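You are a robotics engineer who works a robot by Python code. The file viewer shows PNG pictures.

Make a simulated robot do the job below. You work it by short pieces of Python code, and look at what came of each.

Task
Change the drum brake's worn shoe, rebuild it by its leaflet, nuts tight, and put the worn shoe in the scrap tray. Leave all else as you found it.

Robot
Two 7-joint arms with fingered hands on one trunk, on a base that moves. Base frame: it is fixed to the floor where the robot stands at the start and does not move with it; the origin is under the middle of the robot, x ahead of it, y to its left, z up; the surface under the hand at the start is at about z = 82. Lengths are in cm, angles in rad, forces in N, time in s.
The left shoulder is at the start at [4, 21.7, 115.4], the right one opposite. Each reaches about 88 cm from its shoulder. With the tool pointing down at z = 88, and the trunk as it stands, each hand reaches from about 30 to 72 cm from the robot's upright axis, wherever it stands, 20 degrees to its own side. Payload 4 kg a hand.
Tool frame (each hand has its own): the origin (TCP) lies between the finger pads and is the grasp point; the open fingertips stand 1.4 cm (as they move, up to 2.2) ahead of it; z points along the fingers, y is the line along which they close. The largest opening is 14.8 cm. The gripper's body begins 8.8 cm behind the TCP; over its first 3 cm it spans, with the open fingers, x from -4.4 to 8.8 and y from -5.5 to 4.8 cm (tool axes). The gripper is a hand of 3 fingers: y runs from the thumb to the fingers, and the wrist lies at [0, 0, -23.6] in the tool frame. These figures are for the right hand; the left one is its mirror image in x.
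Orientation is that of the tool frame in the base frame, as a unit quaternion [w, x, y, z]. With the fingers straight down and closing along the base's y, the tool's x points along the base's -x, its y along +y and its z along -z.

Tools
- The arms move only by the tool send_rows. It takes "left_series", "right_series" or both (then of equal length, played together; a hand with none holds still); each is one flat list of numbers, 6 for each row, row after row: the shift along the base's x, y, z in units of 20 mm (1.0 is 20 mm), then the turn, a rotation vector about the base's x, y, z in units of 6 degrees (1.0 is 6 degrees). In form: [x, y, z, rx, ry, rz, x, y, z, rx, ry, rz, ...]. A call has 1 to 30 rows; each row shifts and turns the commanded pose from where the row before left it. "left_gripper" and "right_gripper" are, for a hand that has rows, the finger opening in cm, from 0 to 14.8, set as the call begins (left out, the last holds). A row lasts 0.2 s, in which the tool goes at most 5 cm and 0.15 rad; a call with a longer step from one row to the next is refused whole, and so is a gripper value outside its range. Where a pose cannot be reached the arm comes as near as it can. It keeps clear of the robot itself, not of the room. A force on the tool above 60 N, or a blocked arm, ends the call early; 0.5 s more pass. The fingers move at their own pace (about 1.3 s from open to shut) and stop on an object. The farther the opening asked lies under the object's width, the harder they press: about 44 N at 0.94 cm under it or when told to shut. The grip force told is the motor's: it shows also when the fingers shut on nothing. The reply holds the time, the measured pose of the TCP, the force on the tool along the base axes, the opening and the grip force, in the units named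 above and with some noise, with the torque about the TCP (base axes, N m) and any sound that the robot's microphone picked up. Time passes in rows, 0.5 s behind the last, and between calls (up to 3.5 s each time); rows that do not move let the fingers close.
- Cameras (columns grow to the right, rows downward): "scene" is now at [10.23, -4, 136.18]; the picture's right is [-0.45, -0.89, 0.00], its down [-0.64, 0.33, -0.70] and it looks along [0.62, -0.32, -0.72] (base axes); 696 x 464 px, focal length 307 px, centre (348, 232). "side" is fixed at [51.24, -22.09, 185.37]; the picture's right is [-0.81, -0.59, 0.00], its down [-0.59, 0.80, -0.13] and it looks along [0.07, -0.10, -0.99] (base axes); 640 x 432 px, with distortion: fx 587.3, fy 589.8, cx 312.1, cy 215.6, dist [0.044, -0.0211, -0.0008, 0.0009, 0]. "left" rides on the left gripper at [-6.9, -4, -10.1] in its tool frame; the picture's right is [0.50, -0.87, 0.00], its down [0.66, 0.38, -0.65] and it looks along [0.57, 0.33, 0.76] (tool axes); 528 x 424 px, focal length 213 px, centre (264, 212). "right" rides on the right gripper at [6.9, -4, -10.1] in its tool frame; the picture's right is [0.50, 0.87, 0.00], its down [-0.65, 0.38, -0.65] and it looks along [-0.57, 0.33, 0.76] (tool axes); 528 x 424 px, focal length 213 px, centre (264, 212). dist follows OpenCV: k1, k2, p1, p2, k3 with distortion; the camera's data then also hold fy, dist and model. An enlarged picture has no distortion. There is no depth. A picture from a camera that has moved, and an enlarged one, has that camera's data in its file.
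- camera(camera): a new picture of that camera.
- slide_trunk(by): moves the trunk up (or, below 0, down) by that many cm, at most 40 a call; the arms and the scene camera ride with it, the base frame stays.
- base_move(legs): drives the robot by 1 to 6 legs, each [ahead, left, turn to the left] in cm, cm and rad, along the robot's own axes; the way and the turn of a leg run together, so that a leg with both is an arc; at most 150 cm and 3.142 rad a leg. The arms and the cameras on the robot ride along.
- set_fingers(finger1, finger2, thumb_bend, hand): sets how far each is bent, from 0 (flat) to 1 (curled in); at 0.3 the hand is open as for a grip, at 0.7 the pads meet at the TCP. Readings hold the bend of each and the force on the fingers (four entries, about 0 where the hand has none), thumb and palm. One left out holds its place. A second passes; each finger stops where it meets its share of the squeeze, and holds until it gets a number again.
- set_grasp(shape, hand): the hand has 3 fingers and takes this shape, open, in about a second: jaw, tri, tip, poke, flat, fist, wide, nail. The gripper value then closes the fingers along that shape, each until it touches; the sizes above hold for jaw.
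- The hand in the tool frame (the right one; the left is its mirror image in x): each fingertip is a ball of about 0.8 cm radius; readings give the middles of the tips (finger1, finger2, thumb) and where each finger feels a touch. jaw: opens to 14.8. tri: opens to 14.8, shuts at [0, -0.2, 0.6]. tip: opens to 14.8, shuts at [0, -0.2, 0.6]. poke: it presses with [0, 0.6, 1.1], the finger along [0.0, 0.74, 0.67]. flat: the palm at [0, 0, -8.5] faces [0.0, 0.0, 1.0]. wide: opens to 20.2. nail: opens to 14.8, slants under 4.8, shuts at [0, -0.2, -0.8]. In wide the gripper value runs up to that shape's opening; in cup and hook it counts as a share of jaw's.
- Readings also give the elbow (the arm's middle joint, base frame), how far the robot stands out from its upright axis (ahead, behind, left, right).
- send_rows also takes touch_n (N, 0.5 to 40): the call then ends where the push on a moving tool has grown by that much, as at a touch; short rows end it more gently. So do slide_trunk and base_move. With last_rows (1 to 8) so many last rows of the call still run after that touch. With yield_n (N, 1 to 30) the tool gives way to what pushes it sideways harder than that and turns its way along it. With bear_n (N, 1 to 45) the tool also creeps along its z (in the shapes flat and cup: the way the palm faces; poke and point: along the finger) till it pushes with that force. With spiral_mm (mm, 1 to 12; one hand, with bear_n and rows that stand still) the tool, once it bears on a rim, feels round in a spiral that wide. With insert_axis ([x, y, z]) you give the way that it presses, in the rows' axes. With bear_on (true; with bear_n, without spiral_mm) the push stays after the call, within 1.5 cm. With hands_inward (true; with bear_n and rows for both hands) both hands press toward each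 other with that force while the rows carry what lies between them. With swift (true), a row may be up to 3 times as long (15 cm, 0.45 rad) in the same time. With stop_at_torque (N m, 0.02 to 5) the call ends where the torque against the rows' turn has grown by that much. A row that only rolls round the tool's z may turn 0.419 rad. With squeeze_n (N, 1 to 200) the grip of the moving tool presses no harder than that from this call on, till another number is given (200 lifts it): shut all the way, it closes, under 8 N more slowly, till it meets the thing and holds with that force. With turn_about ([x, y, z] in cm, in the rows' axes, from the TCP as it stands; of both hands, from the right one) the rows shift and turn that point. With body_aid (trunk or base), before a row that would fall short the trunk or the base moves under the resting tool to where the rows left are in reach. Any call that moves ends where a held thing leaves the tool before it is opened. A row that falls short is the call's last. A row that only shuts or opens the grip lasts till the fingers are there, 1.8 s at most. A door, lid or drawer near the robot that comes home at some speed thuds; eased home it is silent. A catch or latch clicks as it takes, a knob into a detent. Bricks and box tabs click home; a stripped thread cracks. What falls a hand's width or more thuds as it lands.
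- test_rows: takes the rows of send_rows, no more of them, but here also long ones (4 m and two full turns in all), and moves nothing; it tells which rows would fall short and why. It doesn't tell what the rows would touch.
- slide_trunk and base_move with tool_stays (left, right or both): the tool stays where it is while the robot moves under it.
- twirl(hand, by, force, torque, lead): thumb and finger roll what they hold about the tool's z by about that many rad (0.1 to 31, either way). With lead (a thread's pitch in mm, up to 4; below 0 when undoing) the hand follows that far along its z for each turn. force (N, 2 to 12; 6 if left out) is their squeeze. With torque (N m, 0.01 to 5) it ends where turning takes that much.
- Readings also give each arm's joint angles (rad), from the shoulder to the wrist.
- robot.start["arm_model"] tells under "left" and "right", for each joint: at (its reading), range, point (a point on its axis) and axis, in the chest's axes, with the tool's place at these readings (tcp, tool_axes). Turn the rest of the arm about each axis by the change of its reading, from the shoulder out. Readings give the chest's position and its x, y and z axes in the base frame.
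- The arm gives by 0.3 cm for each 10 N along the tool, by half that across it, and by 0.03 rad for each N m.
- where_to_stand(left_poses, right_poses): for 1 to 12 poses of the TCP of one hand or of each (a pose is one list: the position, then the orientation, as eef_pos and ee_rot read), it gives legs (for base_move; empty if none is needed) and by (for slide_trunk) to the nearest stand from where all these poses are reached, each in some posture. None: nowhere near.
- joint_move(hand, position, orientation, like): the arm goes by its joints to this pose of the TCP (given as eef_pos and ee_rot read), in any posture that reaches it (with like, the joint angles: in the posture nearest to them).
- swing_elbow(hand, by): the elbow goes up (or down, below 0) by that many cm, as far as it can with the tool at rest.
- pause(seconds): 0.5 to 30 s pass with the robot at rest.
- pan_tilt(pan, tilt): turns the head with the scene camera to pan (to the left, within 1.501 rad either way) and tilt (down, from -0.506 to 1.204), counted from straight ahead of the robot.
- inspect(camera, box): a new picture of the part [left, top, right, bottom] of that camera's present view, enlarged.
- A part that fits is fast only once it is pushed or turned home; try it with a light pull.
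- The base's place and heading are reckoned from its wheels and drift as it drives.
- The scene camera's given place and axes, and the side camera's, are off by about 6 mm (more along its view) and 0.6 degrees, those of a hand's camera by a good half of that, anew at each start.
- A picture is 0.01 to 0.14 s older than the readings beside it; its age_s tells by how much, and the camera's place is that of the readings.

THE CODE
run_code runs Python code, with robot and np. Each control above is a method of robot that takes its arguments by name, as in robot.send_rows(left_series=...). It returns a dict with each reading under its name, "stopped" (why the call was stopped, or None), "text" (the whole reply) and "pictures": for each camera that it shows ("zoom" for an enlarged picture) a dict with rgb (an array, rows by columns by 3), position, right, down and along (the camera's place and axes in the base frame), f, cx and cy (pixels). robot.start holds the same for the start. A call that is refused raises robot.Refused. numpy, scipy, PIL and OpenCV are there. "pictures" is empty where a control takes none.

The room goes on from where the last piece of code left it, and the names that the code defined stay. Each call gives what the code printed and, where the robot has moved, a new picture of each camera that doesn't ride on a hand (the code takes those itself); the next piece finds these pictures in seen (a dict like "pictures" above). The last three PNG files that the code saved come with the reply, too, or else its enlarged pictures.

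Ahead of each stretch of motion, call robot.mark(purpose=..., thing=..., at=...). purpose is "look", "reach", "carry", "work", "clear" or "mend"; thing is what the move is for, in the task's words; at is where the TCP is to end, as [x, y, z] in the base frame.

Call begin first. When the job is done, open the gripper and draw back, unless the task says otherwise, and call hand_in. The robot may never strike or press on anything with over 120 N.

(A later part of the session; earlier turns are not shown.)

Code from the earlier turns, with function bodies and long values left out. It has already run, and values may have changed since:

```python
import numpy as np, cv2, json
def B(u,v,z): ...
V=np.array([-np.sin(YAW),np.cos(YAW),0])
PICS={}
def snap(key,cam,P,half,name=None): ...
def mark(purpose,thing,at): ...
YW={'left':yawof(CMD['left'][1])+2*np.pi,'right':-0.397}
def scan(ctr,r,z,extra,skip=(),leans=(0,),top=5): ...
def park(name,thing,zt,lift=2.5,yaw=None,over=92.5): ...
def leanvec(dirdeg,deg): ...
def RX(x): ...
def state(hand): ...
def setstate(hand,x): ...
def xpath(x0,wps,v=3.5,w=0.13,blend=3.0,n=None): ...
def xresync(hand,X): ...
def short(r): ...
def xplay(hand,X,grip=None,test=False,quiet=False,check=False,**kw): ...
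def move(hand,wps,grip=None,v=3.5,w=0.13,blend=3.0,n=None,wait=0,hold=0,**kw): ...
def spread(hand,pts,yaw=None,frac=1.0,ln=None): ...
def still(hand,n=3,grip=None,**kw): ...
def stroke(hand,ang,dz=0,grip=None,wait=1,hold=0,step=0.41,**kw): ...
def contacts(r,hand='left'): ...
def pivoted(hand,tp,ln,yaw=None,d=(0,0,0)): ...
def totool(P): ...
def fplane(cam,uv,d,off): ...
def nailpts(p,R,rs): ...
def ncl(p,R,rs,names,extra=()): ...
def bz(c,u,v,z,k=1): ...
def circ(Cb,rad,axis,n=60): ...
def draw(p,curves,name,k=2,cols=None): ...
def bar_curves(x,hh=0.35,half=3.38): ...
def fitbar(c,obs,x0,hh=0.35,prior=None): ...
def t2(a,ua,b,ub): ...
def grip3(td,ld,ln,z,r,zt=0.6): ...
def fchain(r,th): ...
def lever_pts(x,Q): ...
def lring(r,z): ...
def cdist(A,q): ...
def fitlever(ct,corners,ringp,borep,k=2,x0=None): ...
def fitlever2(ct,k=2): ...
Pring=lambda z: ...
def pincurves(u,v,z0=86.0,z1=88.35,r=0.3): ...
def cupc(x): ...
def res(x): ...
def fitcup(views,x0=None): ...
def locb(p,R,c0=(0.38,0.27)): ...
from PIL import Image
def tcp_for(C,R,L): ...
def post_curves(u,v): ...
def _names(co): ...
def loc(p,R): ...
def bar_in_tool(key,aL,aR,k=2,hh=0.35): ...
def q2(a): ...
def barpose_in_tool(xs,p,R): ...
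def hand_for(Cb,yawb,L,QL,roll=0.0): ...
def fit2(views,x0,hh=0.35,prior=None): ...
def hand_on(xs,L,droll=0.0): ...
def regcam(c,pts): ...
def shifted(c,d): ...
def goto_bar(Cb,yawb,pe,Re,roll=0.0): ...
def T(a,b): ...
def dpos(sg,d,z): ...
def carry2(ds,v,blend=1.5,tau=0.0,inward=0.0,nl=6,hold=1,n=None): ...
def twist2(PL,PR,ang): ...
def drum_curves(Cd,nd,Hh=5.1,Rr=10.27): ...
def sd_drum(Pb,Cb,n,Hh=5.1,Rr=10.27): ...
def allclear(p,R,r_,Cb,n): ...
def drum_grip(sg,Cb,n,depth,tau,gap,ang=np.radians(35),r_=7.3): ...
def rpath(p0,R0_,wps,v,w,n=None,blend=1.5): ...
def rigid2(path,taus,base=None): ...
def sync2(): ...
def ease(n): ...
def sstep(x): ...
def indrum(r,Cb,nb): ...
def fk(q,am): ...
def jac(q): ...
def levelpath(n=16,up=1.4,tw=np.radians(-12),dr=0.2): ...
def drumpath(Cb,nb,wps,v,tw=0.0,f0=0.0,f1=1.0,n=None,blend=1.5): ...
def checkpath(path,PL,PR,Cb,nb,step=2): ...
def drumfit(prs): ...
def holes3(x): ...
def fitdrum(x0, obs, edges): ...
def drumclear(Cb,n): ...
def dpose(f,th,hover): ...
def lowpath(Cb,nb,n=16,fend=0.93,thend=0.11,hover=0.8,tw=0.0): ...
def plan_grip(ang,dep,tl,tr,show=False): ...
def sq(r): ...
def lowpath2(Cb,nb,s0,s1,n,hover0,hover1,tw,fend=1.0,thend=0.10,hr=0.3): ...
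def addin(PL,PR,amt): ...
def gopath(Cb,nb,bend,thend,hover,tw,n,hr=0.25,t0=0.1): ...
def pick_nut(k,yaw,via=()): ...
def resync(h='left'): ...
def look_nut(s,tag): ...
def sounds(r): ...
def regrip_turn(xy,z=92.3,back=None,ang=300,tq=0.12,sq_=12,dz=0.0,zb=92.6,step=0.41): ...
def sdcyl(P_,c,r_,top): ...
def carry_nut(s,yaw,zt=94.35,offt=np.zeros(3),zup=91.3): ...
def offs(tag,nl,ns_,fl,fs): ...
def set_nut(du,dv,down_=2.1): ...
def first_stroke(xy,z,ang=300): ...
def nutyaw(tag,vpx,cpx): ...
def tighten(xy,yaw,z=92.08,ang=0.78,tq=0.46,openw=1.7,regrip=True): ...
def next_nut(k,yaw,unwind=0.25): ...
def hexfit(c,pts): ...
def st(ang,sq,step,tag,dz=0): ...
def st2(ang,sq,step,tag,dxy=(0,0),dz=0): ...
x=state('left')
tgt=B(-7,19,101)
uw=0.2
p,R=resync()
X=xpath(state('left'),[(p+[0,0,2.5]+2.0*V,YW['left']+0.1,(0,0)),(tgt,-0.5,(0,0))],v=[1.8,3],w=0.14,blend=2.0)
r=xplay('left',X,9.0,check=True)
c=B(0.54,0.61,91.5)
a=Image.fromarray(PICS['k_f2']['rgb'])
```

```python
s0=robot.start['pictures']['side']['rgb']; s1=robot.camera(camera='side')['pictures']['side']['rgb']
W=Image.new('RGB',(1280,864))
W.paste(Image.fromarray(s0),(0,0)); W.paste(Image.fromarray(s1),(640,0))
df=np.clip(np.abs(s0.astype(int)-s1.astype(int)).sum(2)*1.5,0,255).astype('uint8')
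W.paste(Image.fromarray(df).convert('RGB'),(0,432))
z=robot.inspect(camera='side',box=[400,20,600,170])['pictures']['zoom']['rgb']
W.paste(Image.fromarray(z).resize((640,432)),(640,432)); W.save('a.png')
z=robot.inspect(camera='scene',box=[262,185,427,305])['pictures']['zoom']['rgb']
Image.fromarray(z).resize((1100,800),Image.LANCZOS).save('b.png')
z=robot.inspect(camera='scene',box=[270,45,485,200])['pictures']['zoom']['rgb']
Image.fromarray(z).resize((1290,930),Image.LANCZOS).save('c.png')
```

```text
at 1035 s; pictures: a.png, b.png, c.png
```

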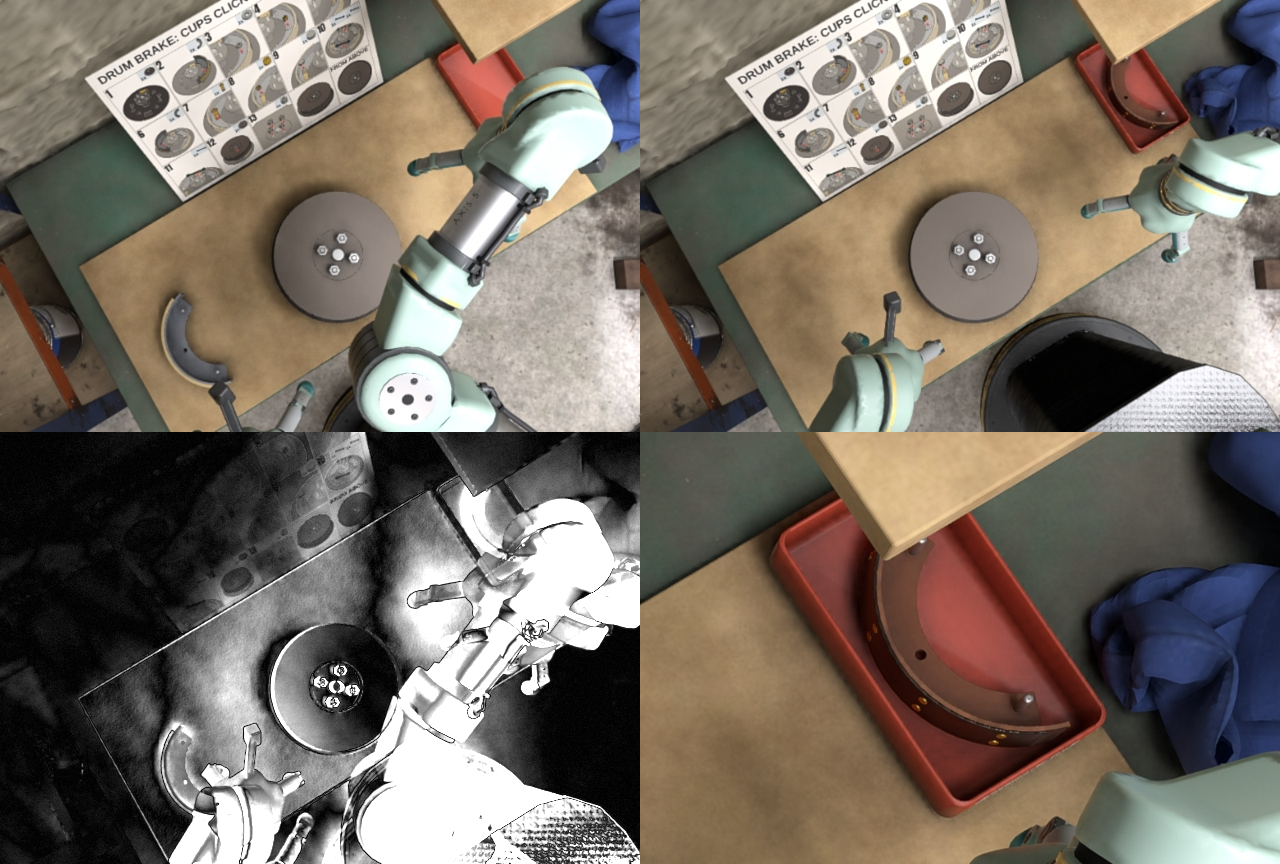

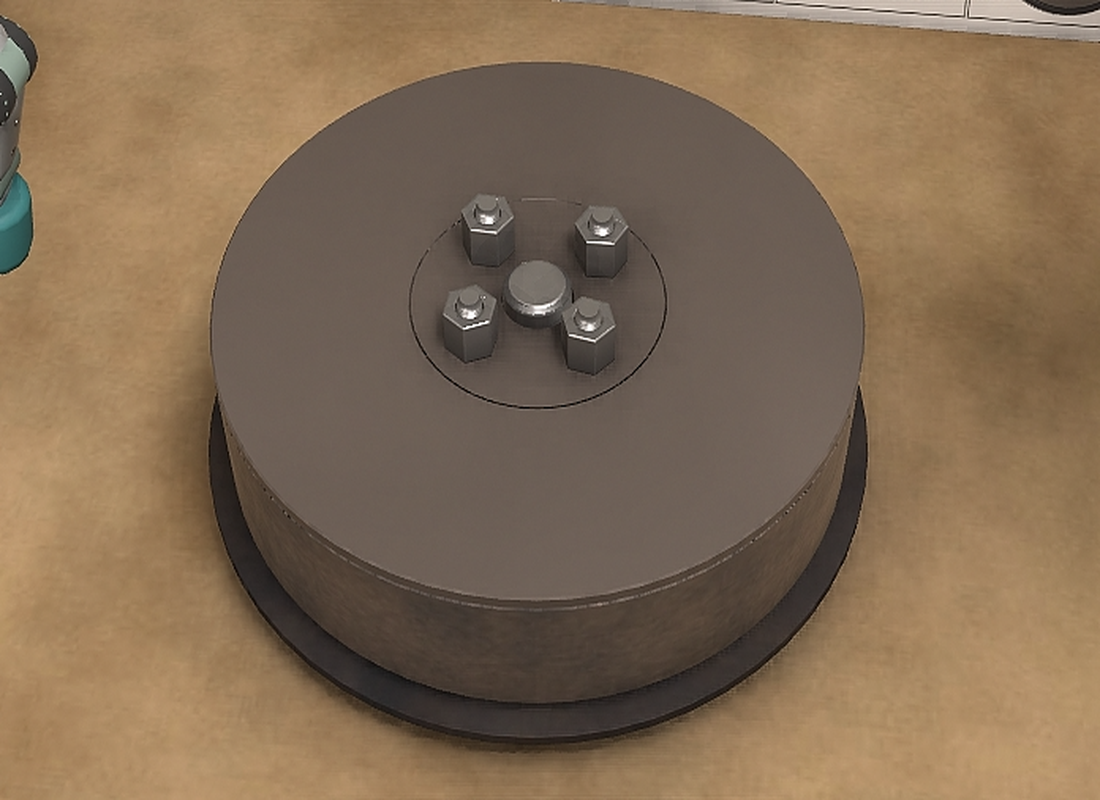

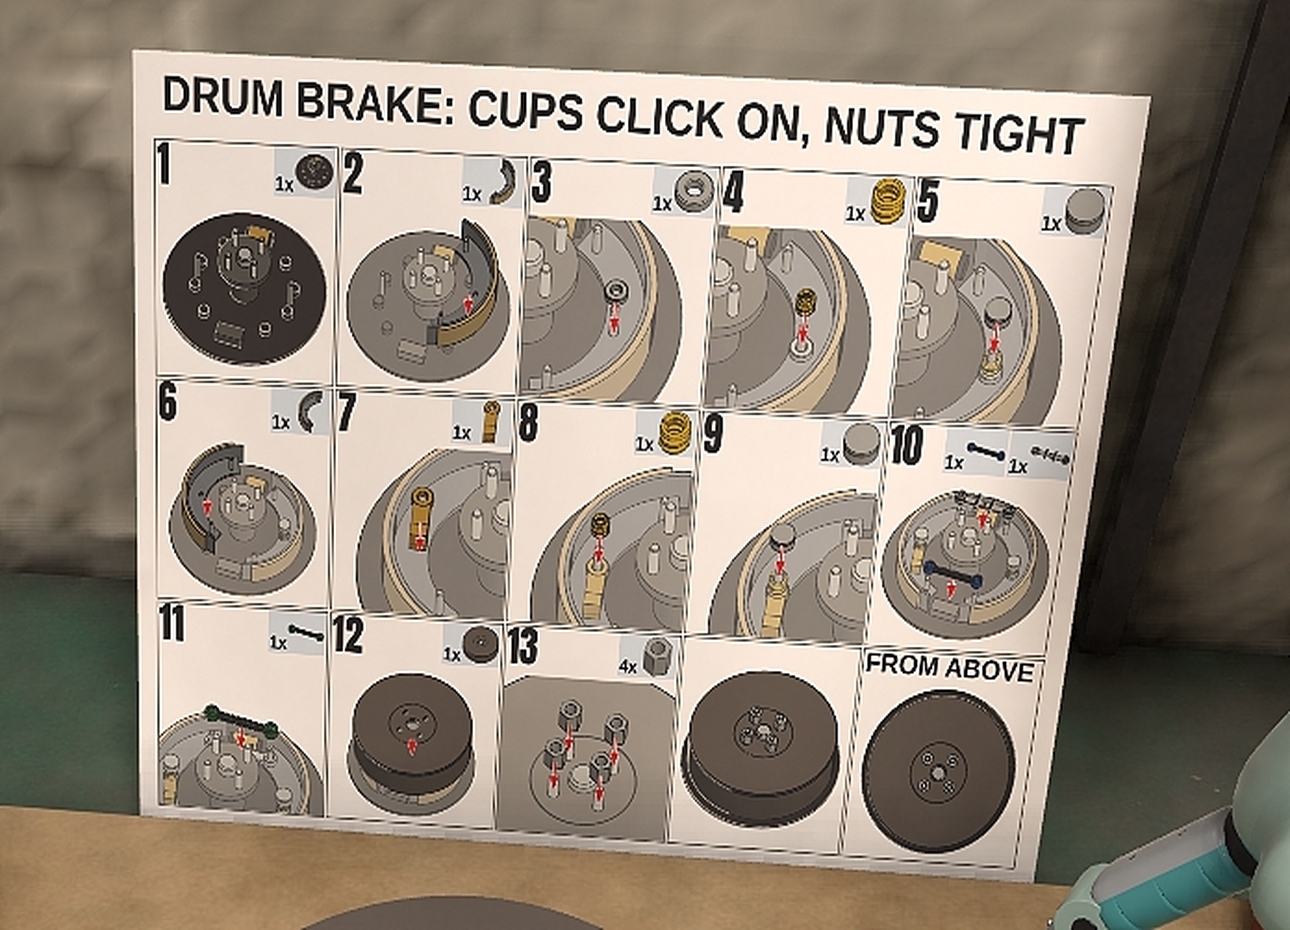

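Request:
hand_in()

```text
Handed in.
```

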